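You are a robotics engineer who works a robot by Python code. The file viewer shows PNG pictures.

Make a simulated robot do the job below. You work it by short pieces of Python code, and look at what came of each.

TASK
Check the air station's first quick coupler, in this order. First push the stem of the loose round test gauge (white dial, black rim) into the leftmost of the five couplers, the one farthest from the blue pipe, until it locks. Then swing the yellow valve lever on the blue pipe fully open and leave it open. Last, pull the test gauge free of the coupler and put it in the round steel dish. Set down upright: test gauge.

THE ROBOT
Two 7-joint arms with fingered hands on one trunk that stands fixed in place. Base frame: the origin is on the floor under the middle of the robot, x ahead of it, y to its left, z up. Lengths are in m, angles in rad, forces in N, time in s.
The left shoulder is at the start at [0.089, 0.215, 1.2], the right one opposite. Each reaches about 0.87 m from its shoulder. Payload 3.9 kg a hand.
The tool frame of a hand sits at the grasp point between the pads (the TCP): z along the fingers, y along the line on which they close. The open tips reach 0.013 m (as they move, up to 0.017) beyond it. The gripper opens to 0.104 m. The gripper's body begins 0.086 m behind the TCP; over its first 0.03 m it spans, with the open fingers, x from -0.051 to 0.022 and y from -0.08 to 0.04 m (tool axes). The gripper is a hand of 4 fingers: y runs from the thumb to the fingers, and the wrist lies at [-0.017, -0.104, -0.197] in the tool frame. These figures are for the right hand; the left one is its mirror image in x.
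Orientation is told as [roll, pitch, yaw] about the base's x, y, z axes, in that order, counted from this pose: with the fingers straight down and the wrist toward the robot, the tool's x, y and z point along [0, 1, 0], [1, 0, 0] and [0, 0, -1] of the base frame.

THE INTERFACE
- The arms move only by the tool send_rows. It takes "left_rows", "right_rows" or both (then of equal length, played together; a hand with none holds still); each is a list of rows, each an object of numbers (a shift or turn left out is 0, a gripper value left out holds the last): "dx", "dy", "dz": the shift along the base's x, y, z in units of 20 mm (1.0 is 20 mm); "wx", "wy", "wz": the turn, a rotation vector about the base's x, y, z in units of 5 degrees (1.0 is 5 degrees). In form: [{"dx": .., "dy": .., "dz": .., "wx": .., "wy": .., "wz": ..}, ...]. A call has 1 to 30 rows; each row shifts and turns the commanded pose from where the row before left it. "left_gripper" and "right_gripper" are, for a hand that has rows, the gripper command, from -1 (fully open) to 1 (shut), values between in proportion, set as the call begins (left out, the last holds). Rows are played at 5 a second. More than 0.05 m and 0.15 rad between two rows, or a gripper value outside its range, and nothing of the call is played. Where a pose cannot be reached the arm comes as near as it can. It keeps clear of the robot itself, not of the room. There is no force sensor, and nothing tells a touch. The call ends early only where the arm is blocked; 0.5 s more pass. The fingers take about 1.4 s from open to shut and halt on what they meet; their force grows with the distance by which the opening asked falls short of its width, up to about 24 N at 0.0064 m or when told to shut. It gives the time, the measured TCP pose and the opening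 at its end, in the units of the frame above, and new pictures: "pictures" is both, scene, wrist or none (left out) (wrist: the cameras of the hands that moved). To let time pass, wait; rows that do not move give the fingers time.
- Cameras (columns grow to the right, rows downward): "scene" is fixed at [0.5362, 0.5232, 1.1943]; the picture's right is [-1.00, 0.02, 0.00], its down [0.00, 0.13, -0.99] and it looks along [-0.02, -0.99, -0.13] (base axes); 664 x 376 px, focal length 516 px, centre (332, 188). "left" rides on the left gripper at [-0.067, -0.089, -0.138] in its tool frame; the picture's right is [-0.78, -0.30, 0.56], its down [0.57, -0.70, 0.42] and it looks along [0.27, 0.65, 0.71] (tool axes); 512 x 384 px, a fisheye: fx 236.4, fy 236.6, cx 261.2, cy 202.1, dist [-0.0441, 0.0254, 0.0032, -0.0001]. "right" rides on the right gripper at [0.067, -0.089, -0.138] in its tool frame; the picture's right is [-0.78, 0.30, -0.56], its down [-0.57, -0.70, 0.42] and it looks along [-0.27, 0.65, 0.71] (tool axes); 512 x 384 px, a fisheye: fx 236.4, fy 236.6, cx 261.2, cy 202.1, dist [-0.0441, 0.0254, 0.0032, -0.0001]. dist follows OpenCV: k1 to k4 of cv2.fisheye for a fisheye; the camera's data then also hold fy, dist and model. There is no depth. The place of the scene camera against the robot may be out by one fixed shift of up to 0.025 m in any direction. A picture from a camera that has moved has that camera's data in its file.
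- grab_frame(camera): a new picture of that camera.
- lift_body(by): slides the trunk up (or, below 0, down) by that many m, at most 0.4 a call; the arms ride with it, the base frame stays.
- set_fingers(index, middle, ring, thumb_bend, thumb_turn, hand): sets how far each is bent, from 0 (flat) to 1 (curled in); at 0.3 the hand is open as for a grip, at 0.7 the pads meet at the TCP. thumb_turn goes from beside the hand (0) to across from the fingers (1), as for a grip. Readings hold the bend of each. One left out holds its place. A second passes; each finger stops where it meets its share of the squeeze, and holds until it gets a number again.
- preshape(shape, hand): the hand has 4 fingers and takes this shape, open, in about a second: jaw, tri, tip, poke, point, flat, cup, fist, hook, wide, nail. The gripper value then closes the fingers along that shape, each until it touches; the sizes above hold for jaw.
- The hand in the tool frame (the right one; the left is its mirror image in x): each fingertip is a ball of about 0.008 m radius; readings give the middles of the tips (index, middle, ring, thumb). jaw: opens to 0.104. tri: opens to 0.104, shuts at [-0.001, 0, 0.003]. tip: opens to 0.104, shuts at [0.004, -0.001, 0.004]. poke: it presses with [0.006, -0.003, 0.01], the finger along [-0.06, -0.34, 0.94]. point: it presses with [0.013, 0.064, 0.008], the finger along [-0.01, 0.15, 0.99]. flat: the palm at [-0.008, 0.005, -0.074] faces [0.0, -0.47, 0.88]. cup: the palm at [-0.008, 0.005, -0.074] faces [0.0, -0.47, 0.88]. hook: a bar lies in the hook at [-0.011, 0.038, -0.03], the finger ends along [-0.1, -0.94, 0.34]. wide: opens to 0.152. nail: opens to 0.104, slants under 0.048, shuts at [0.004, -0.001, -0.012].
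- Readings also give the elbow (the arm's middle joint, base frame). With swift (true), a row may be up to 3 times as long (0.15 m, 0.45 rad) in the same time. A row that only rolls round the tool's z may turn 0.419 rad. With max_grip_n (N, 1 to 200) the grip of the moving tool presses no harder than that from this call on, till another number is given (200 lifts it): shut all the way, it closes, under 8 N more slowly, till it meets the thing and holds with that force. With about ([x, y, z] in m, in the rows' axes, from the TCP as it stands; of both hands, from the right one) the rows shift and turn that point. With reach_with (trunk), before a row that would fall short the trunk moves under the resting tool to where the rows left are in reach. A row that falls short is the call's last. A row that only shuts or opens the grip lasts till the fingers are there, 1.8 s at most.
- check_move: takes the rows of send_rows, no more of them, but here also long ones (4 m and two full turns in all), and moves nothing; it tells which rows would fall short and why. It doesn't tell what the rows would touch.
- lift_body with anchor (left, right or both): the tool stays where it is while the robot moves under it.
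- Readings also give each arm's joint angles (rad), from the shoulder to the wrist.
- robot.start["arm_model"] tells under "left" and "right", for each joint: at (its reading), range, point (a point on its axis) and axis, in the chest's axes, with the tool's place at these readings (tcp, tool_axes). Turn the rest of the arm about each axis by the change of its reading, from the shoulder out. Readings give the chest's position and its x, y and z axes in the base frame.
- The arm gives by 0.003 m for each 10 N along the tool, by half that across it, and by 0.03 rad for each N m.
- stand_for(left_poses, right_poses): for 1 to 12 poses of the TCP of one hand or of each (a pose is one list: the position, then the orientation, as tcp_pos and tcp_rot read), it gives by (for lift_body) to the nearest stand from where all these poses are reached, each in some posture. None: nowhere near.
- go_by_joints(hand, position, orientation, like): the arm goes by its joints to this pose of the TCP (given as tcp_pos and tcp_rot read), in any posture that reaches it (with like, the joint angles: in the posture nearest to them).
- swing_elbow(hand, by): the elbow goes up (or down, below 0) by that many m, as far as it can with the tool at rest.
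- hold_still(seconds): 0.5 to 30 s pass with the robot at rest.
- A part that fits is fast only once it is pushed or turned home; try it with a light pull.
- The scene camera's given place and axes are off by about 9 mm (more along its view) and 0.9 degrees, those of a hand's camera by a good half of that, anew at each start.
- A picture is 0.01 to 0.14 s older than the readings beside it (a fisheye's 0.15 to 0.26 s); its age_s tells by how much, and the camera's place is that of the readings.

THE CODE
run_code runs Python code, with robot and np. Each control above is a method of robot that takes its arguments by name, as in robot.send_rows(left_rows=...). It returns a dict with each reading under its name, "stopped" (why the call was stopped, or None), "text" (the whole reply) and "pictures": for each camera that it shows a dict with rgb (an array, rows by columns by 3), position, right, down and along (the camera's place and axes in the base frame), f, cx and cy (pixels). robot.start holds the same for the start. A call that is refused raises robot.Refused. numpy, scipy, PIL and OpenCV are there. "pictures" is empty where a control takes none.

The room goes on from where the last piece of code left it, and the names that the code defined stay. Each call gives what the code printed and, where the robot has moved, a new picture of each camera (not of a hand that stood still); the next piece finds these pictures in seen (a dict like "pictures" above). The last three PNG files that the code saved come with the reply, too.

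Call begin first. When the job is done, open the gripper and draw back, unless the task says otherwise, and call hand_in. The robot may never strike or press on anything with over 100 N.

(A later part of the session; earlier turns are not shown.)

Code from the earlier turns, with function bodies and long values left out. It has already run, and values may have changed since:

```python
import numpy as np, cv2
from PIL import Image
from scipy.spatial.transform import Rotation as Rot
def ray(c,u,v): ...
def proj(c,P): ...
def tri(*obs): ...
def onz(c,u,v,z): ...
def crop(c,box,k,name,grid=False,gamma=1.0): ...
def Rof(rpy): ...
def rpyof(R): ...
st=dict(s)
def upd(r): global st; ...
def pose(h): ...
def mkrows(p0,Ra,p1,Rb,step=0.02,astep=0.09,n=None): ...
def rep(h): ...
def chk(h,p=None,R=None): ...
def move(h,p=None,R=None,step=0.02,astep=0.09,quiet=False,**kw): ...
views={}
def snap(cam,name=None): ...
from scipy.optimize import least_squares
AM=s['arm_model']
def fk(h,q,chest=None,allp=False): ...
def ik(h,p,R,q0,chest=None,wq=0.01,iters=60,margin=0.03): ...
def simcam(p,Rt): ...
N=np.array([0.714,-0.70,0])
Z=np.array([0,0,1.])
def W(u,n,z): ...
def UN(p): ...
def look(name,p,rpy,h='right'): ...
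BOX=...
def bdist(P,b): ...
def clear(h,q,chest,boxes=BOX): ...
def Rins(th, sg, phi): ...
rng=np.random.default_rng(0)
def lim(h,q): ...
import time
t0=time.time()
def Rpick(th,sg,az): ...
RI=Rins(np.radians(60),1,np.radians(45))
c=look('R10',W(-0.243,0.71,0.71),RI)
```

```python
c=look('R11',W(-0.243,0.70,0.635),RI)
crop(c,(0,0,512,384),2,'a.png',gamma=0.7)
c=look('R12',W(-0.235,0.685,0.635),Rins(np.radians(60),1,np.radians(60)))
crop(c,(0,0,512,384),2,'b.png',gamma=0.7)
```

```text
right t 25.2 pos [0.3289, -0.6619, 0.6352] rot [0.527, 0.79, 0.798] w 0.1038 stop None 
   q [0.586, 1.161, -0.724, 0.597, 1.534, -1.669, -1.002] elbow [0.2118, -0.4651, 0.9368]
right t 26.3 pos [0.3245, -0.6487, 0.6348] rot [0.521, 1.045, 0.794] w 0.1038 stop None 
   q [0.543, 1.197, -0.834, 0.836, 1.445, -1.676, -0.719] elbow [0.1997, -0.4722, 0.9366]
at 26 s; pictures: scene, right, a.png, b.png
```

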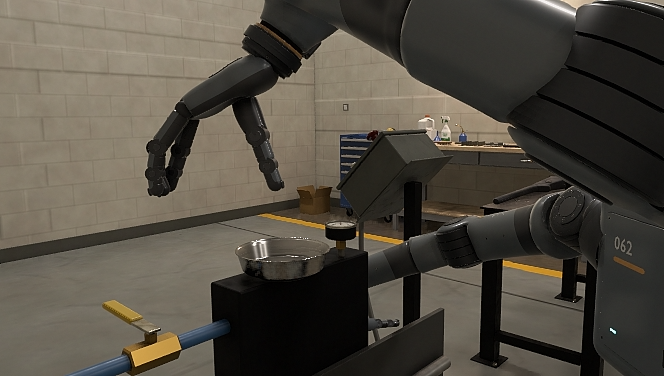

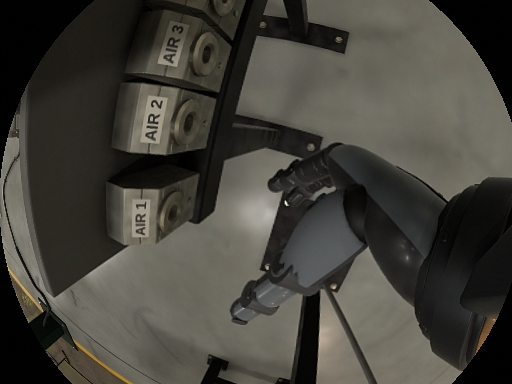

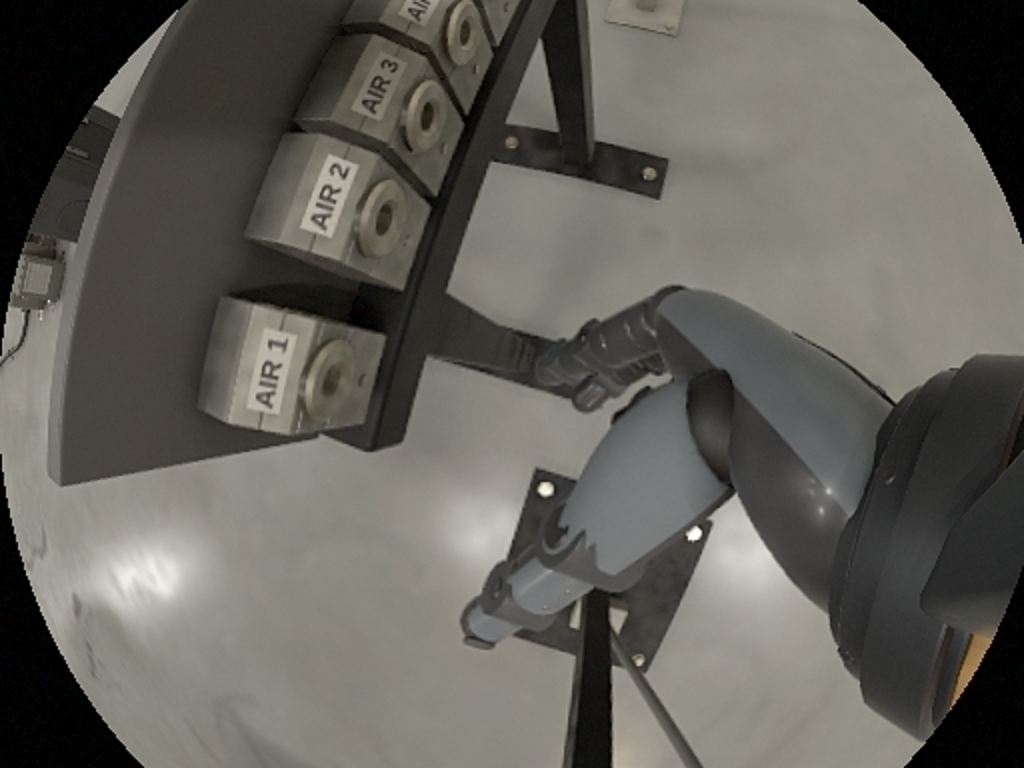

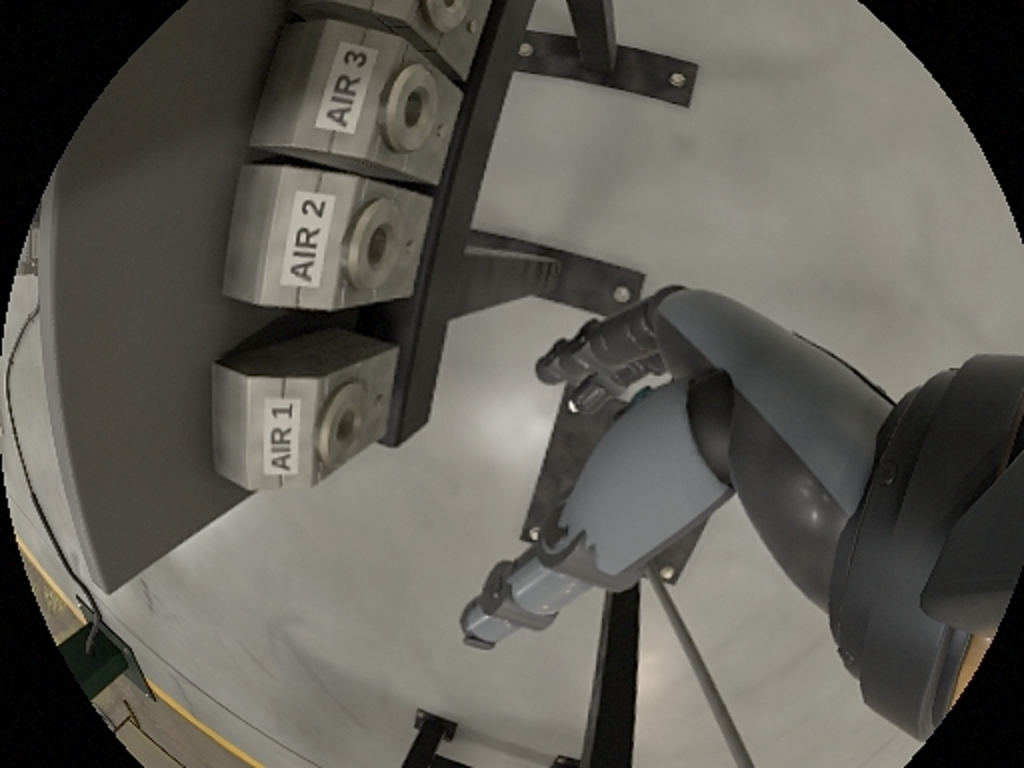

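```python
V=views
# poses for early views from the camera data (nominal mount)
c=V['R12'];p,Rt=c['pose']
Rc=np.array([c['right'],c['down'],c['along']]).T
print('mount',Rt.T@(c['position']-p),Rt.T@Rc)
for k in ['R4','R5','R6','R7','R8','R10','R11']:
    c=V[k];p,Rt=c['pose'];Rc=np.array([c['right'],c['down'],c['along']]).T
    print(k,Rt.T@(c['position']-p),(Rt.T@Rc)[:,2])
# manual picks (full-res pixel coords, measured on enlarged pictures /2)
man={
'boltA':{'R2':(100,263),'R3':(139.7,223.7),'R4':(163,129.3),'R5':(156.3,122.5),'R10':(312.8,91.5),'R11':(325,87),'R12':(338.7,39.5)},
'boltB':{'R2':(121,341.5),'R3':(211.5,230),'R4':(226.3,175.7),'R5':(228,174.7),'R12':(311,147)},
'boltP1':{'R1':(None),'R2':(132.5,380.5),'R3':(247,236.7),'R4':(257,203),'R5':(262.5,205.5),'R10':(270.3,239),'R11':(273,244.5)},
'boltP2':{'R0':(221,350),'R1':(224.5,286.5),'R2':(182.3,364),'R3':(251,187.7),'R4':(290.3,158.7),'R5':(299.5,156)},
'plate':{'R1':(250.5,351),'R4':(232.5,286),'R5':(239.3,327),'R10':(96,232),'R11':(30.5,242.5),'R12':(54,297)},
'lab1':{'R4':(222,252),'R5':(224.5,276.5),'R7':(183,292.3),'R8':(170,317),'R10':(170,189),'R11':(135,186),'R12':(141,218)},
'lab2':{'R5':(190,255.5),'R6':(177.3,314),'R7':(130.7,242.5),'R8':(109.5,261),'R10':(186.5,124.5),'R11':(164.5,98),'R12':(153.5,120)},
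'c1bl':{'R5':(216.2,250),'R6':(216,293.5),'R7':(187.5,235.5),'R8':(178,248.7),'R10':(206.5,173.5),'R11':(193,167),'R12':(199.5,173)},
'c2br':{'R5':(206.3,242.3),'R6':(201.7,283.3),'R7':(173.7,220.7),'R8':(162.3,231.3),'R10':(212.5,155.7),'R11':(201.5,145),'R12':(206.3,148)},
}
for k in man: man[k]={v:x for v,x in man[k].items() if x is not None}
def mount_corr(c,x):
    Rc=np.array([c['right'],c['down'],c['along']]).T
    u_,_,vt=np.linalg.svd(Rc);Rc=u_@vt
    Rn=Rc@Rot.from_rotvec(x[3:6]).as_matrix()
    d=dict(c);d['position']=np.array(c['position'])+Rc@x[:3];d['right'],d['down'],d['along']=Rn.T
    return d
def BA(obs,x0=None,prior=True,sig=0.4,verbose=True):
    names=list(obs)
    P=[tri(*[(V[v],a[0],a[1]) for v,a in obs[n].items()])[0] for n in names]
    x=np.r_[np.zeros(6) if x0 is None else x0,np.ravel(P)]
    vs=sorted({v for n in names for v in obs[n]})
    def f(x):
        cs={v:mount_corr(V[v],x[:6]) for v in vs};r=[]
        for i,n in enumerate(names):
            for v,a in obs[n].items(): r+=list((proj(cs[v],x[6+3*i:9+3*i])[0]-a)/sig)
        return np.r_[r,x[:3]/0.005,x[3:6]/0.01]
    o=least_squares(f,x,loss='soft_l1',x_scale=0.01)
    x=o.x;r=f(x)[:-6].reshape(-1,2)*sig;j=0
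    cov=np.linalg.inv(o.jac.T@o.jac);print('mount',x[:6],'sd',np.sqrt(np.diag(cov))[:6],'rms',np.sqrt((r**2).mean()))
    for i,n in enumerate(names):
        m=len(obs[n])
        if verbose: print(n,UN(x[6+3*i:9+3*i]),' '.join(f'{v}:{a[0]:.1f},{a[1]:.1f}' for v,a in zip(obs[n],r[j:j+m])))
        j+=m
    return x[:6],{n:x[6+3*i:9+3*i] for i,n in enumerate(names)}
man={n:{v:(a[0]-0.5,a[1]-0.5) for v,a in o.items()} for n,o in man.items()}
XR,PT=BA(man)
```

```text
mount [ 0.0674 -0.0884 -0.1374] [[-0.7777 -0.5707 -0.2634]
 [ 0.2944 -0.7009  0.6498]
 [-0.5555  0.4278  0.713 ]]
R4 [ 0.0667 -0.0896 -0.1375] [-0.2642  0.6486  0.7139]
R5 [ 0.0668 -0.0877 -0.1375] [-0.2656  0.648   0.714 ]
R6 [ 0.0673 -0.0895 -0.1366] [-0.2652  0.6486  0.7135]
R7 [ 0.0677 -0.0888 -0.1381] [-0.2642  0.6475  0.7147]
R8 [ 0.0668 -0.0887 -0.1374] [-0.2658  0.6498  0.7121]
R10 [ 0.0669 -0.0892 -0.1374] [-0.2652  0.6483  0.7137]
R11 [ 0.0656 -0.0888 -0.1373] [-0.2632  0.6485  0.7142]
mount [-0.0078  0.002  -0.0137 -0.0066 -0.0007 -0.0049] sd [0.0005 0.0006 0.0017 0.0013 0.0015 0.0014] rms 1.7087296538409844
boltA [0.2091 0.7028 0.0145] R2:-0.8,0.3 R3:0.0,-0.2 R4:-0.4,-0.2 R5:-0.8,0.2 R10:6.2,2.2 R11:-0.1,-0.9 R12:0.1,0.7
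boltB [-0.1901  0.6988  0.0162] R2:0.0,-0.2 R3:0.0,0.3 R4:-0.0,-0.3 R5:-0.3,0.0 R12:0.0,0.6
boltP1 [-0.3882  0.6784  0.0463] R2:0.5,-0.1 R3:0.5,-0.1 R4:-0.3,-0.3 R5:-0.1,0.1 R10:-0.0,0.2 R11:-0.3,-0.2
boltP2 [-0.4071  0.9605 -0.0121] R0:-0.4,0.3 R1:0.4,-0.8 R2:-0.0,-0.1 R3:0.4,-0.5 R4:-0.3,0.2 R5:-0.2,0.0
plate [-0.2717  0.5636  0.7521] R1:2.4,-2.7 R4:0.3,1.1 R5:0.6,-0.3 R10:-0.1,-10.7 R11:-1.4,0.2 R12:2.0,-1.1
lab1 [-0.2278  0.5928  0.6815] R4:0.0,0.5 R5:-0.2,2.6 R7:0.2,-2.0 R8:-1.6,-0.1 R10:0.8,-5.9 R11:-1.4,0.7 R12:0.3,0.3
lab2 [-0.1588  0.5923  0.6771] R5:-0.5,2.4 R6:0.1,-0.2 R7:0.4,0.1 R8:-2.0,0.0 R10:4.7,-4.6 R11:-2.1,0.4 R12:0.4,0.1
c1bl [-0.2063  0.6003  0.6059] R5:-0.1,1.6 R6:0.5,0.3 R7:0.2,-0.3 R8:-1.0,-0.6 R10:1.9,-2.6 R11:-1.3,2.0 R12:0.1,0.1
c2br [-0.1816  0.6025  0.6058] R5:-0.2,1.9 R6:0.4,1.2 R7:0.4,-0.4 R8:-0.7,-0.7 R10:2.8,-2.5 R11:-0.9,0.7 R12:0.1,0.0
at 26 s; pictures: none, as the robot has not moved
```

```python
def still(t=0.8): return upd(robot.hold_still(seconds=t))
def look(name,p,rpy,h='right',**kw):
    move(h,p,Rof(rpy) if len(np.shape(rpy))==1 else rpy,quiet=True,**kw)
    still(0.8); rep(h)
    c=snap(h,name); c['pose']=pose(h); return c
still(1.0);rep('right')
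c=snap('right','A0');c['pose']=pose('right')
a=cv2.cvtColor(V['R12']['rgb'],cv2.COLOR_RGB2GRAY).astype(np.float32);b=cv2.cvtColor(c['rgb'],cv2.COLOR_RGB2GRAY).astype(np.float32)
for box in [(100,80,220,250),(250,0,380,100)]:
    print(cv2.phaseCorrelate(a[box[1]:box[3],box[0]:box[2]].copy(),b[box[1]:box[3],box[0]:box[2]].copy(),cv2.createHanningWindow((box[2]-box[0],box[3]-box[1]),cv2.CV_32F)))
print(V['R12']['position'],c['position'],V['R12']['along'],c['along'],c['age_s'])
```

```text
right t 27.3 pos [0.3243, -0.6488, 0.6349] rot [0.521, 1.044, 0.794] w 0.1038 stop None 
   q [0.543, 1.197, -0.833, 0.834, 1.447, -1.676, -0.721] elbow [0.1997, -0.4722, 0.9366]
((0.5320239773394135, 0.9376523732533997), 0.9270433886845907)
((0.4171574051200082, 0.9303119874829378), 1.0249504743505407)
[ 0.3931 -0.5931  0.7879] [ 0.3928 -0.5935  0.7882] [-0.316  -0.1411 -0.9382] [-0.3154 -0.1399 -0.9386] 0.234
at 27 s; pictures: scene
```

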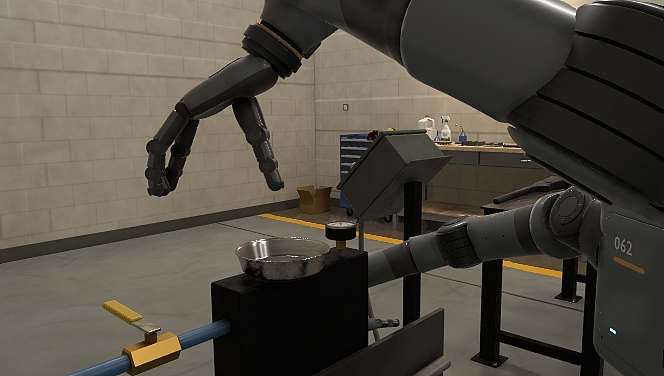

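```python
look('A1',W(-0.243,0.70,0.635),RI)
look('A2',W(-0.243,0.71,0.71),RI)
look('A3',W(-0.22,0.70,0.68),[0.35,0.95,0.1])
look('A4',W(-0.24,0.70,0.655),[0,1.0,-0.55])
look('A5',W(-0.25,0.70,0.72),[0,1.0,-0.8])
look('A6',W(-0.22,0.72,0.76),[0,0.75,-0.6])
def sheet(names,file,cols=3,k=1,gamma=0.7):
    ims=[np.array(Image.fromarray((255*(V[n]['rgb']/255.)**gamma).astype(np.uint8)).resize((int(512*k),int(384*k)),Image.BICUBIC)) for n in names]
    for n,a in zip(names,ims): cv2.putText(a,n,(5,20),0,0.7,(255,255,0),2)
    while len(ims)%cols: ims.append(np.zeros_like(ims[0]))
    Image.fromarray(np.vstack([np.hstack(ims[i:i+cols]) for i in range(0,len(ims),cols)])).save(file)
sheet(['A1','A2','A3','A4','A5','A6'],'a.png')
```

```text
right t 29.1 pos [0.3301, -0.6637, 0.6351] rot [0.533, 0.787, 0.8] w 0.1038 stop None 
   q [0.621, 1.138, -0.759, 0.543, 1.539, -1.663, -1.025] elbow [0.2207, -0.4615, 0.9367]
right t 31.1 pos [0.3369, -0.6686, 0.7104] rot [0.522, 0.782, 0.794] w 0.1038 stop None 
   q [0.572, 1.319, -0.674, 0.787, 1.593, -1.777, -0.923] elbow [0.1902, -0.4858, 0.9757]
right t 33.8 pos [0.3463, -0.6483, 0.6802] rot [0.344, 0.953, 0.098] w 0.1038 stop None 
   q [0.567, 1.253, -0.66, 0.705, 1.567, -1.712, -0.372] elbow [0.1977, -0.4795, 0.9591]
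right t 35.9 pos [0.332, -0.6605, 0.6543] rot [0.001, 0.998, -0.552] w 0.1038 stop None 
   q [0.515, 1.265, -0.71, 0.693, 1.574, -1.614, -0.009] elbow [0.1884, -0.4807, 0.9535]
right t 37.9 pos [0.3243, -0.6699, 0.7196] rot [0.0, 0.996, -0.792] w 0.1038 stop None 
   q [0.445, 1.419, -0.609, 0.787, 1.691, -1.707, 0.204] elbow [0.161, -0.4974, 0.9874]
right t 39.9 pos [0.3602, -0.6599, 0.7613] rot [0.004, 0.762, -0.606] w 0.1038 stop None 
   q [0.279, 1.696, -0.569, 1.218, 1.836, -1.449, 0.251] elbow [0.1185, -0.508, 1.0484]
at 40 s; pictures: scene, right, a.png
```

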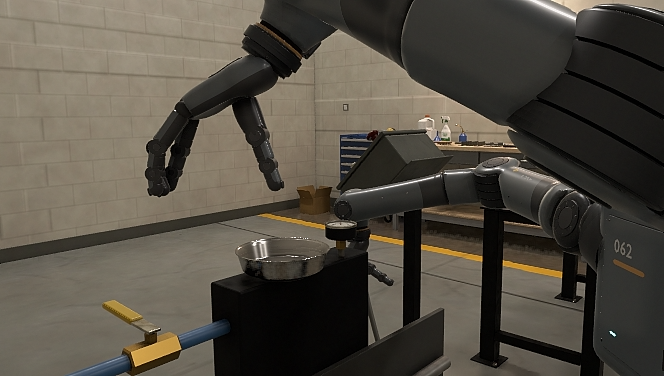

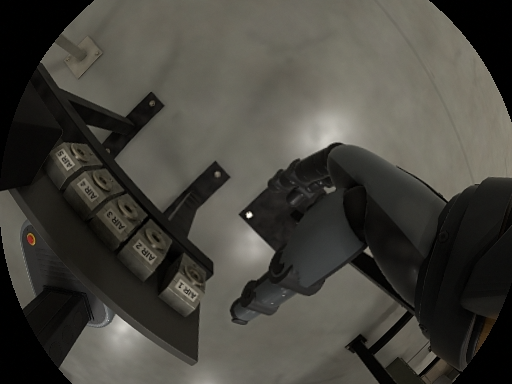

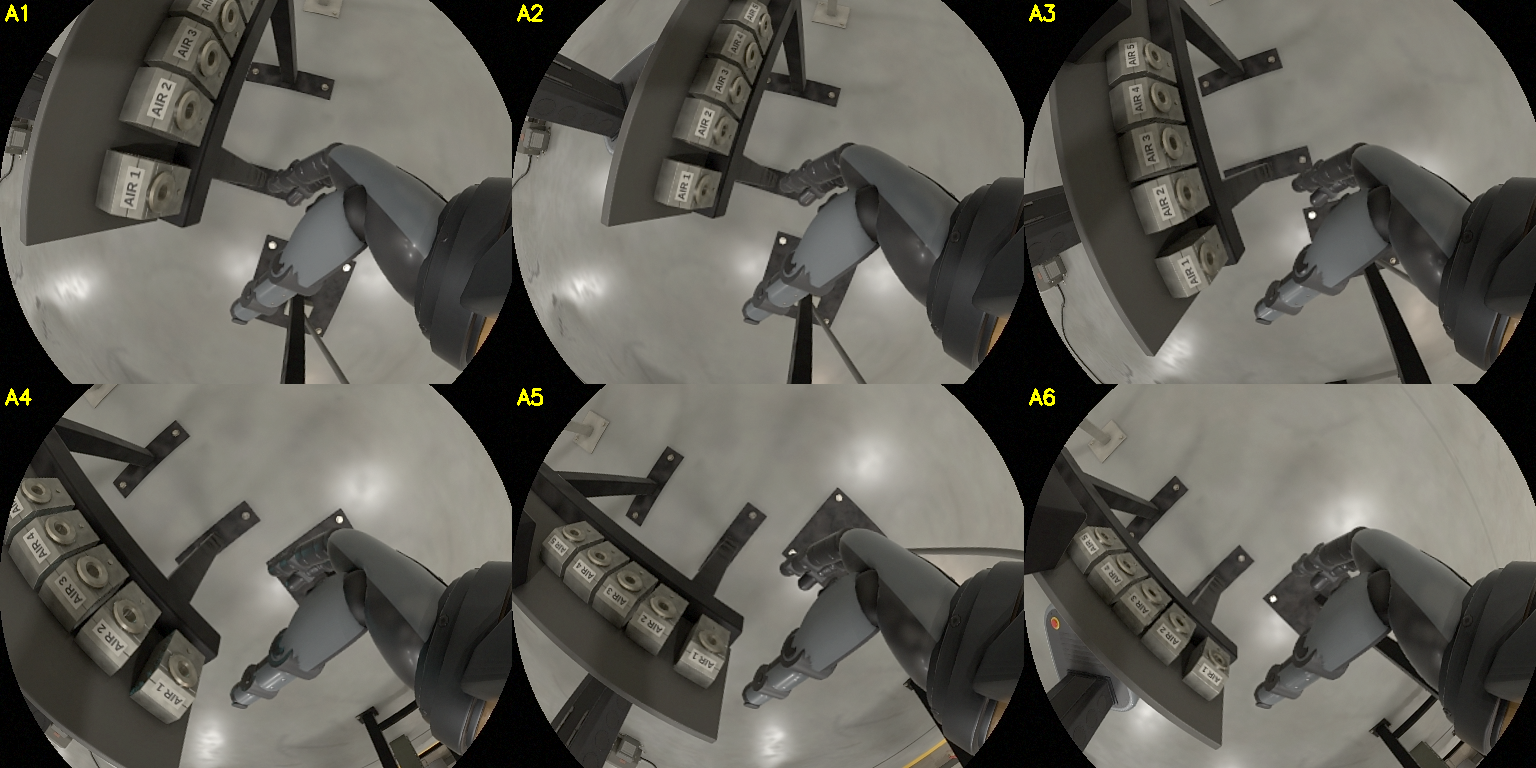

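```python
r=upd(robot.lift_body(by=0.15));rep('right')
look('A7',W(-0.20,0.72,1.05),[0,0.75,-0.6])
look('A8',W(-0.14,0.68,1.10),[0.2,0.3,-0.1])
RP=Rpick(np.radians(60),1,np.radians(15));print(rpyof(RP))
G=np.array([0.459,-0.39,0.985])
r=chk('right',G+[-0.03,-0.01,0.10],RP)
sheet(['A7','A8'],'a.png',2,1.5)
```

```text
right t 42.2 pos [0.3612, -0.6589, 0.9086] rot [0.004, 0.762, -0.606] w 0.1038 stop None 
   q [0.271, 1.684, -0.56, 1.215, 1.826, -1.445, 0.251] elbow [0.117, -0.5093, 1.1983]
right t 45.1 pos [0.3743, -0.6481, 1.0511] rot [-0.006, 0.746, -0.605] w 0.1038 stop None 
   q [0.414, 1.817, -0.445, 1.236, 1.843, -1.714, 0.293] elbow [0.114, -0.504, 1.2462]
right t 47.8 pos [0.3865, -0.578, 1.1002] rot [0.202, 0.293, -0.093] w 0.1038 stop None 
   q [0.567, 2.339, -0.817, 1.66, 2.501, -1.129, -0.194] elbow [0.0375, -0.4458, 1.3514]
[-1.0472  0.      1.8326]
every row is in reach
right fingertips at the last pose, as now bent (base frame): [[0.41, -0.342, 1.074], [0.421, -0.338, 1.093], [0.429, -0.335, 1.116], [0.444, -0.456, 1.085]]
at 48 s; pictures: scene, right, left, a.png
```

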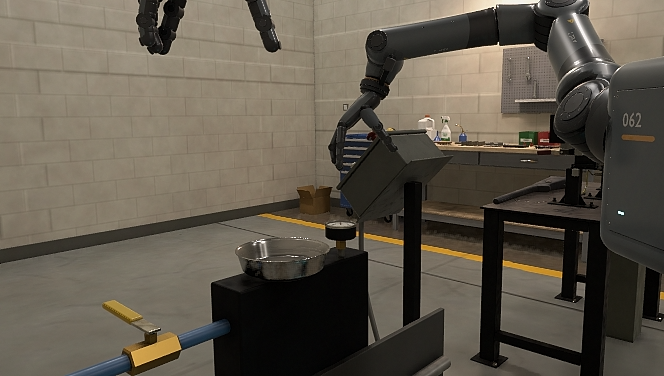

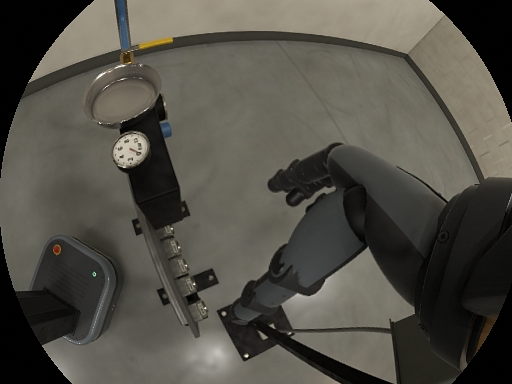

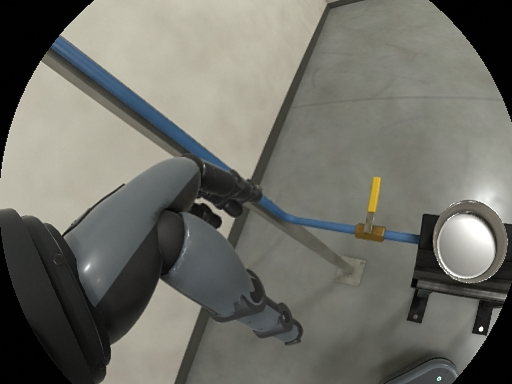

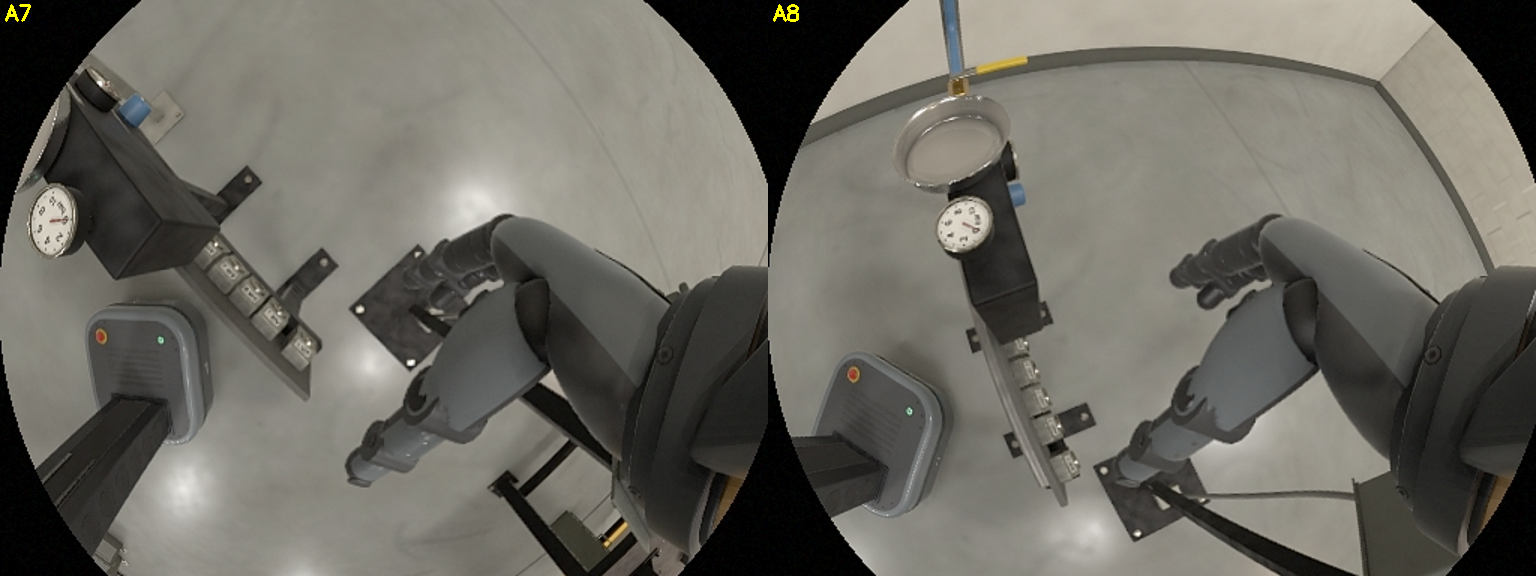

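```python
r=upd(robot.swing_elbow(hand='right',by=-0.15));rep('right')
look('A9',W(-0.03,0.62,1.13),Rpick(np.radians(30),1,np.radians(-20)))
look('A10',G+[-0.02,-0.02,0.11],RP)
print(clear('right',st['right_joint angles'],st['chest position']))
sheet(['A9','A10'],'a.png',2,1.5)
```

```text
right t 51.0 pos [0.3867, -0.5775, 1.1] rot [0.202, 0.293, -0.095] w 0.1038 stop None 
   q [2.302, 2.288, -2.012, 1.733, 1.813, -1.546, 0.086] elbow [0.027, -0.4997, 1.2085]
right t 55.9 pos [0.4197, -0.4533, 1.1323] rot [-0.526, 0.0, 1.22] w 0.1038 stop None 
   q [2.253, 2.48, -1.838, 2.166, 2.112, -1.281, -1.222] elbow [-0.0182, -0.4872, 1.1804]
right t 58.9 pos [0.4377, -0.4107, 1.0945] rot [-1.042, -0.005, 1.826] w 0.1038 stop None 
   q [2.157, 2.515, -2.016, 2.065, 2.601, -1.171, -2.349] elbow [-0.0329, -0.4784, 1.1869]
(0.189, (2, 'block'))
at 59 s; pictures: scene, right, a.png
```

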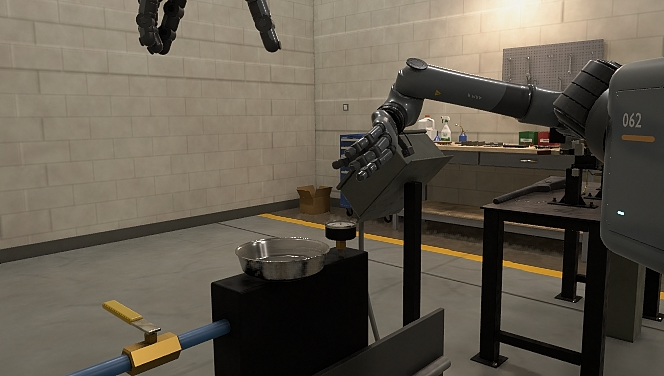

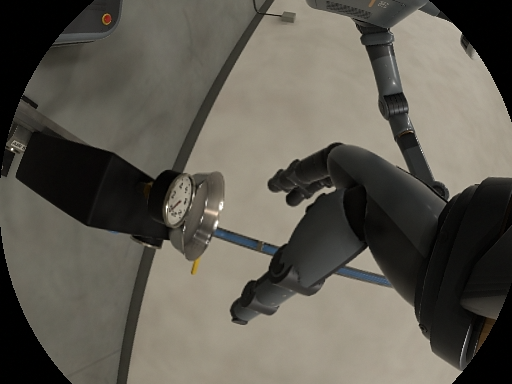

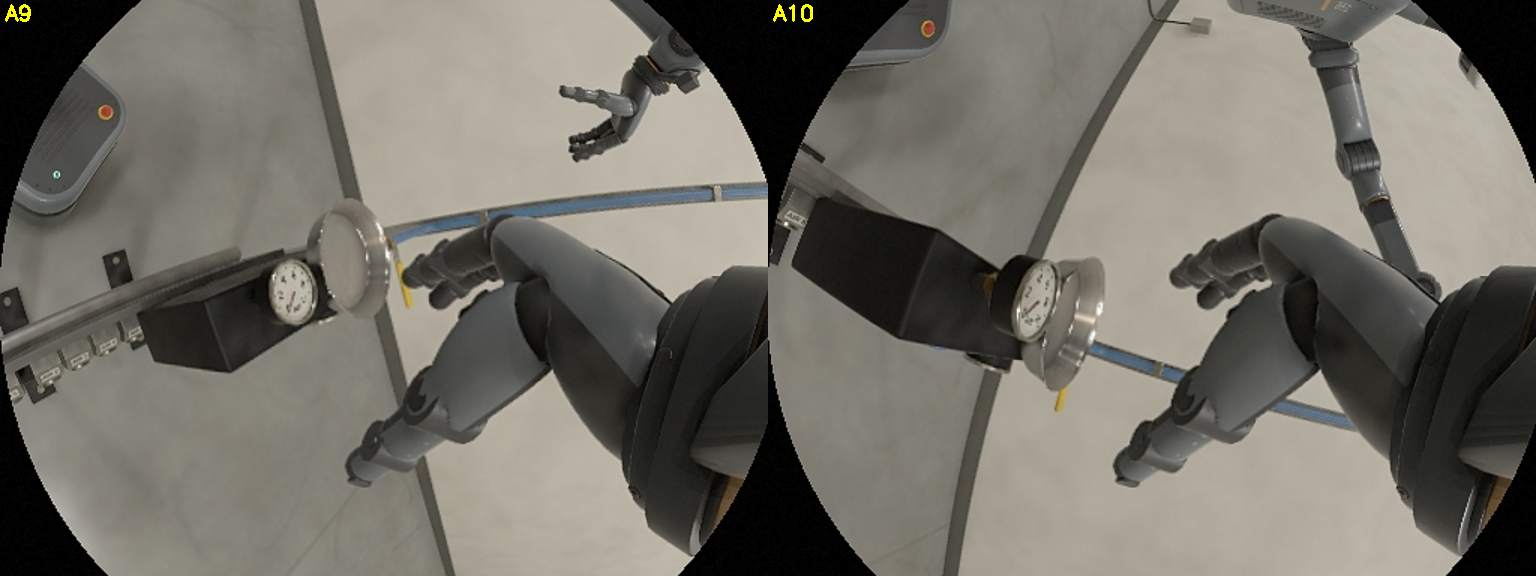

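```python
p=np.array([0.43,-0.43,1.19])
move('right',p,RP)
for q0 in ([-0.2,1.1,0.4,1.95,2.0,-1.2,-2.0],[0.1,1.4,0.2,1.95,2.0,-1.0,-1.8]):
    for pp in (p,G):
        q,e=ik('right',pp,RP,q0); print(q,e,fk('right',q,None,True)[2][3])
qg,e=ik('right',p,RP,[0.1,1.4,0.2,1.95,2.0,-1.0,-1.8])
qa=np.array(st['right_joint angles'])
for t in np.linspace(0,1,9):
    q=qa+(qg-qa)*t; a=fk('right',q,None,True); print(UN(a[0]),UN(a[2][3]),clear('right',q,st['chest position']))
```

```text
right t 60.3 pos [0.4317, -0.4323, 1.1908] rot [-1.049, 0.005, 1.836] w 0.1038 stop None 
   q [2.25, 2.471, -1.836, 1.953, 2.616, -1.344, -2.168] elbow [-0.0213, -0.4821, 1.1951]
[-0.3165  1.1767  1.0577  1.961   2.3242 -1.5072 -1.8657] 3.0300071499719663e-06 [ 0.0268 -0.499   1.0953]
[-0.4401  0.9467  0.6334  2.0809  2.0913 -1.2381 -2.2131] 1.4094121392949725e-06 [-0.0101 -0.4646  1.0354]
[-0.3386  1.188   1.0644  1.9583  2.3374 -1.4951 -1.8767] 2.2106443697463348e-05 [ 0.0236 -0.4997  1.0994]
[-0.4892  1.0167  0.6299  2.0714  2.157  -1.1793 -2.2504] 5.09594121794258e-06 [-0.0147 -0.474   1.0553]
[-0.0057  0.6113  1.1927] [-0.358   0.3271  1.1958] (0.209, (1, 'cbox'))
[0.0064 0.613  1.2241] [-0.3481  0.3395  1.2562] (0.25, (3, 'cbox'))
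[0.0527 0.6007 1.2348] [-0.3214  0.3666  1.2936] (0.313, (1, 'cbox'))
[0.1074 0.5767 1.2257] [-0.2904  0.401   1.3015] (0.303, (2, 'dish'))
[0.1493 0.5492 1.2103] [-0.2668  0.4329  1.2803] (0.282, (0, 'cbox'))
[0.1658 0.5328 1.2011] [-0.259   0.4521  1.2371] (0.255, (0, 'cbox'))
[0.1494 0.5406 1.1989] [-0.2707  0.4502  1.1832] (0.243, (0, 'cbox'))
[0.0935 0.572  1.1963] [-0.3001  0.422   1.1326] (0.241, (1, 'cbox'))
[-0.006  0.608  1.19 ] [-0.3403  0.3666  1.0994] (0.2, (1, 'cbox'))
at 60 s; pictures: scene, right
```

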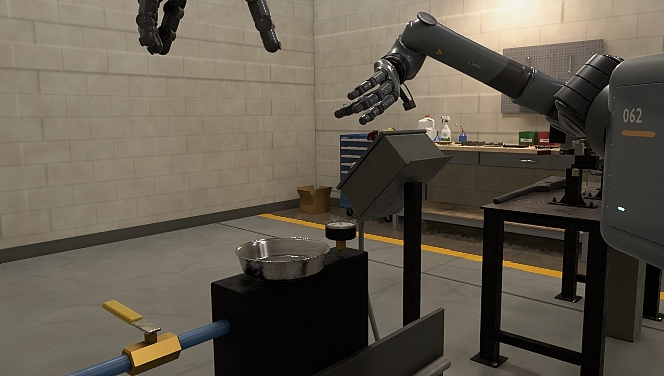

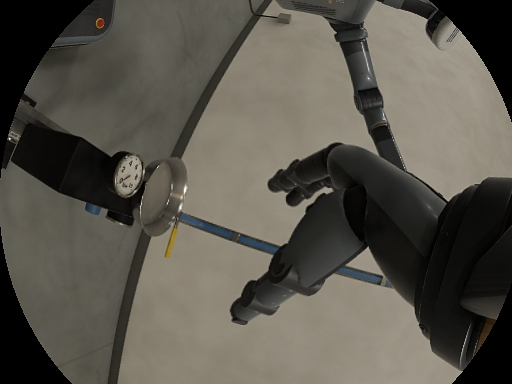

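```python
r=upd(robot.go_by_joints(hand='right',position=[float(v) for v in p],orientation=[float(v) for v in rpyof(RP)],like=[float(v) for v in qg]));rep('right')
hh=np.array([np.cos(np.radians(15)),np.sin(np.radians(15)),0])
look('A11',G-0.06*hh+[0,0,0.08],RP)
print(clear('right',st['right_joint angles'],st['chest position']))
crop(V['A11'],(0,0,512,384),2,'a.png',gamma=0.7)
```

```text
right t 66.0 pos [0.4315, -0.4316, 1.1898] rot [-1.049, -0.001, 1.832] w 0.1038 stop None 
   q [-0.742, 1.361, 1.239, 1.897, 2.571, -1.332, -2.066] elbow [-0.0147, -0.5032, 1.1696]
right t 68.6 pos [0.3985, -0.4055, 1.0667] rot [-1.049, -0.002, 1.832] w 0.1038 stop None 
   q [-0.785, 1.073, 1.033, 2.161, 2.419, -1.239, -2.217] elbow [-0.0646, -0.4723, 1.1065]
(0.172, (2, 'block'))
at 69 s; pictures: scene, right, a.png
```

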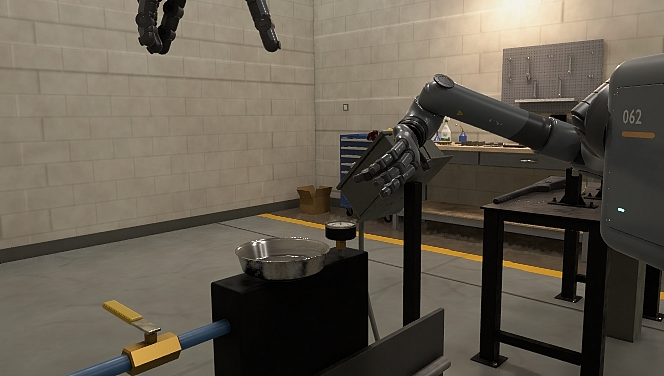

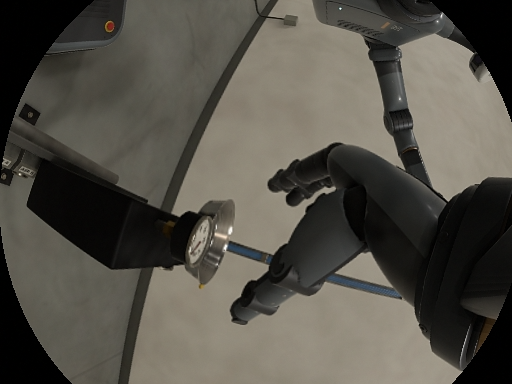

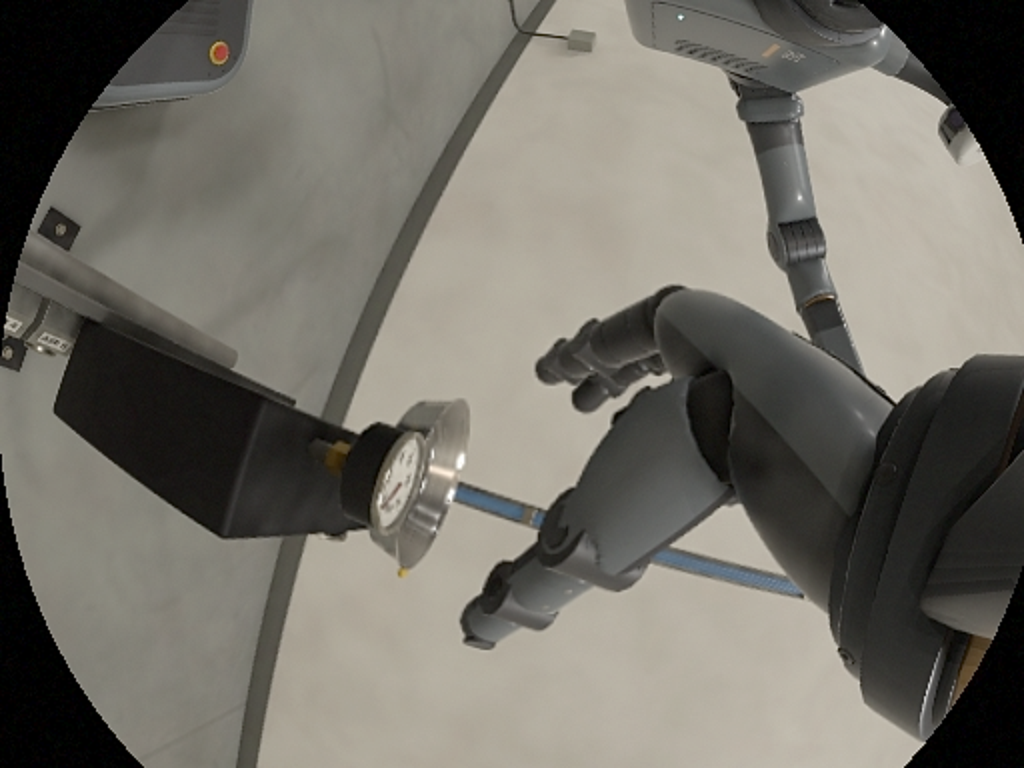

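```python
man={
'boltA':{'A0':(338.7,39.5),'A1':(325,87),'A2':(320,96),'A3':(248,59),'A4':(177,48),'A5':(160,72),'A6':(152,103),'A7':(165,120)},
'boltB':{'A0':(311,147),'A3':(279,159),'A4':(247,131),'A5':(240,130),'A6':(216,174),'A7':(216,175),'A8':(211,277)},
'boltP1':{'A1':(272,245),'A2':(271,241),'A3':(288,215),'A5':(280,168),'A6':(249,214),'A7':(240,206),'A8':(224,313)},
'boltP2':{'A1':(346,268),'A4':(340,135),'A5':(326,113),'R0':(221,350)},
'plate':{'A0':(54,297),'A1':(28,246),'A2':(97,225),'A3':(130,357),'A5':(204,357),'A6':(198,361),'A7':(207,264)},
'lab1':{'A0':(141,218),'A1':(132,188),'A2':(171,186),'A3':(163,275),'A4':(162,309),'A5':(194,275),'A6':(184,293),'A7':(201,235)},
'lab2':{'A0':(153.5,120),'A1':(162,99),'A2':(193,123),'A3':(140,203),'A4':(108,250),'A5':(141,240),'A6':(143,250)},
'estop':{'A6':(31,239),'A7':(67,225),'A8':(57,249.5),'A9':(70.5,75),'A10':(106.5,19),'A11':(109.5,26.5)},
'blkF':{'R0':(210,285),'A7':(106,149),'A8':(179,190),'A9':(155,248),'A10':(88.5,226),'A11':(111,268.5)},
'blkB':{'R0':(171,295),'A7':(77,186),'A8':(137,204),'A9':(135,200),'A10':(112,152),'A11':(131.5,200)},
'dial':{'R0':(179.3,249),'A7':(35,147),'A8':(131,149.5),'A9':(195,194),'A10':(179,200),'A11':(200,240.5)},
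}
man={n:{v:(a[0]-0.5,a[1]-0.5) for v,a in o.items()} for n,o in man.items()}
XR,PT=BA(man,sig=0.8)
def mosaic(obs,names,file,r=10,k=8,gamma=0.6):
    rows=[];mx=max(len(obs[n]) for n in names);S_=(2*r+1)*k
    for n in names:
        row=[]
        for v,a in obs[n].items():
            img=(255*(V[v]['rgb']/255.)**gamma).astype(np.uint8)
            M=np.array([[1/k,0,a[0]-(S_/2-0.5)/k],[0,1/k,a[1]-(S_/2-0.5)/k]])
            t=cv2.warpAffine(img,M,(S_,S_),flags=cv2.INTER_CUBIC|cv2.WARP_INVERSE_MAP)
            cv2.drawMarker(t,(S_//2,S_//2),(255,0,0),cv2.MARKER_CROSS,9,1)
            cv2.putText(t,n+' '+v,(2,12),0,0.4,(255,255,0),1);row.append(t)
        while len(row)<mx: row.append(np.zeros((S_,S_,3),np.uint8))
        rows.append(np.hstack(row))
    Image.fromarray(np.vstack(rows)).save(file)
mosaic(man,['boltA','boltB','boltP1','boltP2','estop'],'a.png')
mosaic(man,['plate','blkF','blkB','dial'],'b.png')
```

```text
mount [-0.0041  0.0039 -0.0118 -0.0021 -0.0041 -0.0067] sd [0.0008 0.0008 0.001  0.002  0.0017 0.0022] rms 1.2046121881353988
boltA [ 0.2169  0.7044 -0.0048] A0:0.3,1.4 A1:-0.0,0.4 A2:-0.2,-0.4 A3:0.2,-0.1 A4:-0.3,0.6 A5:-1.3,0.7 A6:-0.0,-0.6 A7:0.2,-1.1
boltB [-0.1886  0.7    -0.0073] A0:0.4,0.5 A3:-0.2,-0.3 A4:-0.8,0.3 A5:0.2,0.8 A6:1.0,-0.8 A7:-0.1,-0.4 A8:-0.6,0.2
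boltP1 [-0.3944  0.6785  0.0143] A1:0.5,-0.1 A2:0.0,-0.0 A3:0.5,-0.4 A5:0.0,0.9 A6:-0.3,0.2 A7:0.1,0.2 A8:-0.2,0.1
boltP2 [-0.4007  0.9632 -0.0051] A1:0.5,-0.8 A4:-0.2,0.2 A5:0.8,0.3 R0:-0.2,0.1
plate [-0.2737  0.5679  0.7525] A0:0.6,1.2 A1:-1.6,-0.5 A2:-1.3,2.3 A3:0.6,-1.9 A5:-0.2,-0.8 A6:-1.0,-0.7 A7:-0.3,1.4
lab1 [-0.2295  0.5932  0.6771] A0:-0.2,-1.8 A1:-0.7,-0.0 A2:-0.5,1.0 A3:1.9,-5.0 A4:6.9,0.6 A5:-4.3,1.8 A6:0.8,-3.1 A7:0.0,-1.4
lab2 [-0.1594  0.5977  0.6779] A0:1.2,-0.8 A1:-0.7,0.0 A2:-0.1,-0.0 A3:0.2,-2.2 A4:2.4,3.8 A5:-2.7,0.3 A6:0.9,0.4
estop [0.1827 0.0255 0.2569] A6:-0.2,-0.0 A7:0.4,-0.6 A8:0.1,0.2 A9:-0.1,-0.1 A10:-0.1,0.1 A11:0.4,-0.4
blkF [-0.0151  0.6434  0.9363] R0:0.7,0.2 A7:0.3,-0.3 A8:0.0,-1.1 A9:-0.5,0.0 A10:-0.7,-1.1 A11:2.3,0.0
blkB [-0.0129  0.5729  0.9314] R0:-0.5,0.0 A7:0.1,0.5 A8:0.1,0.2 A9:1.4,0.6 A10:-0.4,1.2 A11:0.4,-2.2
dial [0.0444 0.5898 0.9922] R0:-0.2,0.1 A7:-0.8,0.5 A8:-0.8,0.2 A9:1.3,0.2 A10:-0.5,0.6 A11:-0.7,0.0
at 69 s; pictures: a.png, b.png
```

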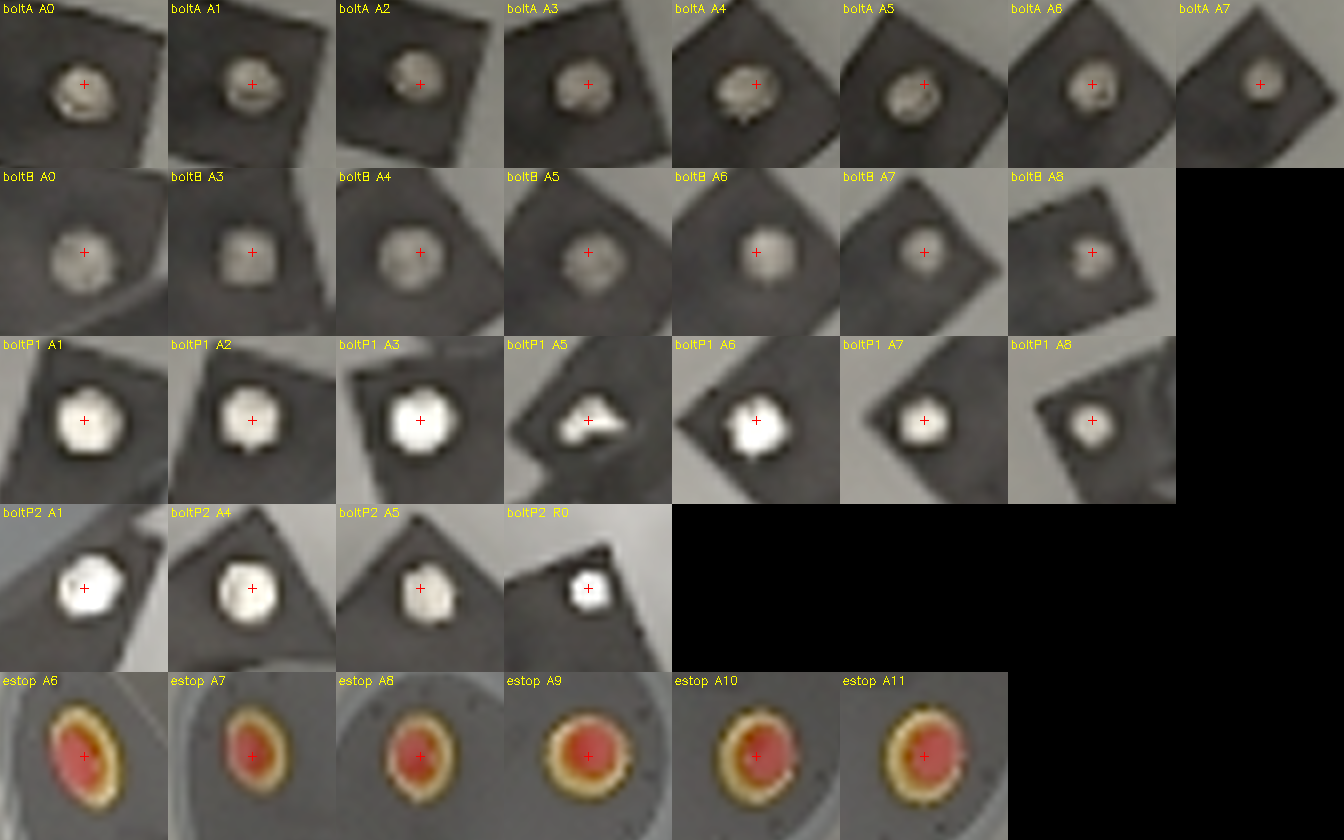

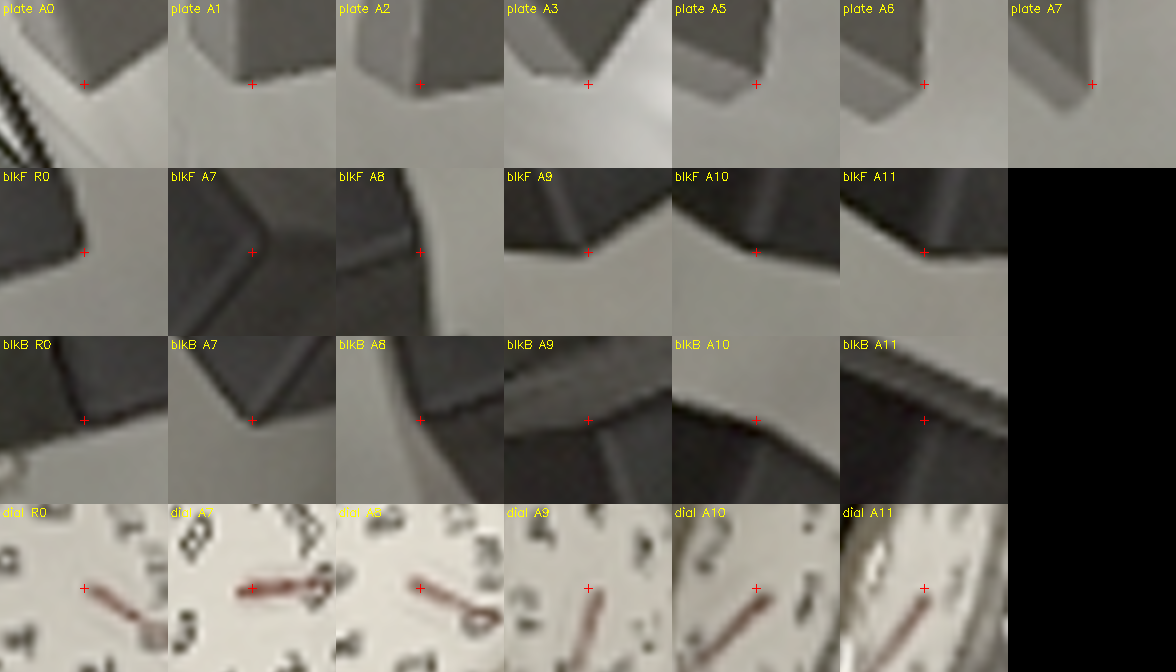

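```python
def centroid(v,a,r=5,mode='bright'):
    img=V[v]['rgb'].astype(float)
    for _ in range(3):
        x,y=int(round(a[0])),int(round(a[1]));t=img[y-r:y+r+1,x-r:x+r+1]
        g=t.mean(2) if mode=='bright' else t[...,0]-t[...,2]
        yy,xx=np.mgrid[y-r:y+r+1,x-r:x+r+1];m=np.hypot(xx-a[0],yy-a[1])<=r+0.3
        lo,hi=np.percentile(g[m],15),np.percentile(g[m],92)
        w=np.clip((g-lo-(hi-lo)*0.15)/((hi-lo)*0.4),0,1)*m
        a=((w*xx).sum()/w.sum(),(w*yy).sum()/w.sum())
    return a
obs={}
for n in ['boltA','boltB','boltP1','boltP2']:
    obs[n]={v:centroid(v,a,4 if v in('A7','A8','R0') else 5) for v,a in man[n].items() if (n,v) not in[('boltP1','A5'),('boltP2','A5')]}
obs['estop']={v:centroid(v,a,8,'red') for v,a in man['estop'].items()}
off={'plate':{'A0':(0.4,1.4),'A1':(-1.6,-0.25),'A2':(-0.75,2.0),'A3':(0.1,-0.75),'A5':(0.6,-1),'A6':(-0.4,0.75),'A7':(0,0.75)},
'dial':{'R0':(1.1,0.1),'A7':(-1.75,0.75),'A8':(-0.9,-0.75),'A9':(1.4,0.6),'A10':(1.75,1.0),'A11':(0.5,1.1)},
'blkF':{'R0':(-0.3,-0.3),'A7':(0.8,-1.8),'A8':(-0.6,-1.8),'A9':(-0.6,-0.3),'A10':(-0.2,0),'A11':(0.6,0.5)},
'blkB':{'R0':(-0.2,0),'A7':(0.2,0.3),'A8':(0.3,-0.4),'A9':(1.4,0.9),'A10':(1.4,1.6),'A11':(1.6,0.3)}}
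for n in off: obs[n]={v:(man[n][v][0]+o[0],man[n][v][1]+o[1]) for v,o in off[n].items()}
XR,PT=BA(obs,sig=0.5)
def zoom(c,ctr,r,k,gamma=0.7,marks=None,ticks=True):
    img=(255*(c['rgb']/255.)**gamma).astype(np.uint8);x0,y0=int(round(ctr[0]))-r,int(round(ctr[1]))-r;S_=2*r*k
    M=np.array([[1/k,0,x0],[0,1/k,y0]])
    t=cv2.warpAffine(img,M,(S_,S_),flags=cv2.INTER_CUBIC|cv2.WARP_INVERSE_MAP)
    if marks is not None:
        for m in np.atleast_2d(marks): cv2.circle(t,(int(round((m[0]-x0)*k)),int(round((m[1]-y0)*k))),1,(255,0,0),-1)
    cv2.putText(t,f'{x0},{y0} k{k}',(2,12),0,0.45,(255,255,0),1)
    return t
def tile(ims,file,cols=3):
    ims=list(ims)
    while len(ims)%cols: ims.append(np.zeros_like(ims[0]))
    Image.fromarray(np.vstack([np.hstack(ims[i:i+cols]) for i in range(0,len(ims),cols)])).save(file)
C=W(-0.23,0.6,0.655)
tile([zoom(V[v],proj(mount_corr(V[v],XR),C)[0],55,5) for v in ['A0','A1','A2','A3','A4','A5']],'a.png')
```

```text
mount [-0.0042  0.0041 -0.0113 -0.0016 -0.0048 -0.0061] sd [0.0008 0.0006 0.0008 0.0014 0.0011 0.0014] rms 0.4132493010552778
boltA [0.2059 0.7032 0.0189] A0:0.1,-0.0 A1:-0.2,-0.1 A2:-0.3,0.4 A3:0.2,-0.1 A4:0.4,0.1 A5:-0.4,-0.2 A6:-0.3,-0.2 A7:0.1,0.2
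boltB [-0.1913  0.699   0.0045] A0:0.2,-0.1 A3:0.2,-0.2 A4:0.5,0.5 A5:-0.3,0.1 A6:-0.3,-0.3 A7:0.1,0.3 A8:-0.3,0.0
boltP1 [-0.3923  0.6777  0.0285] A1:-0.3,-0.2 A2:0.0,0.3 A3:0.2,0.0 A6:-0.3,-0.1 A7:0.2,0.2 A8:0.1,-0.3
boltP2 [-0.3973  0.9584  0.0106] A1:-0.0,-0.4 A4:0.5,0.1 R0:-0.2,0.1
estop [0.1845 0.0229 0.2521] A6:-0.2,-0.3 A7:-0.1,0.2 A8:0.1,0.1 A9:-0.0,0.0 A10:-0.4,0.1 A11:0.2,-0.3
plate [-0.2736  0.5684  0.7525] A0:0.2,0.3 A1:-0.2,-0.1 A2:-0.4,0.4 A3:0.8,-0.8 A5:-0.5,0.3 A6:-0.3,-1.4 A7:-0.0,0.6
dial [0.0435 0.5901 0.9946] R0:-0.4,0.2 A7:0.0,-0.1 A8:0.1,0.5 A9:0.8,-0.2 A10:-0.8,0.3 A11:0.5,-0.1
blkF [-0.0134  0.6444  0.934 ] R0:0.8,-0.4 A7:-0.1,0.0 A8:1.0,0.0 A9:0.4,0.4 A10:-1.1,-0.7 A11:0.9,-0.5
blkB [-0.0129  0.5735  0.9336] R0:0.4,0.1 A7:-0.8,0.1 A8:-0.1,0.1 A9:0.8,-0.0 A10:-0.8,0.4 A11:0.0,-1.3
at 69 s; pictures: a.png
```

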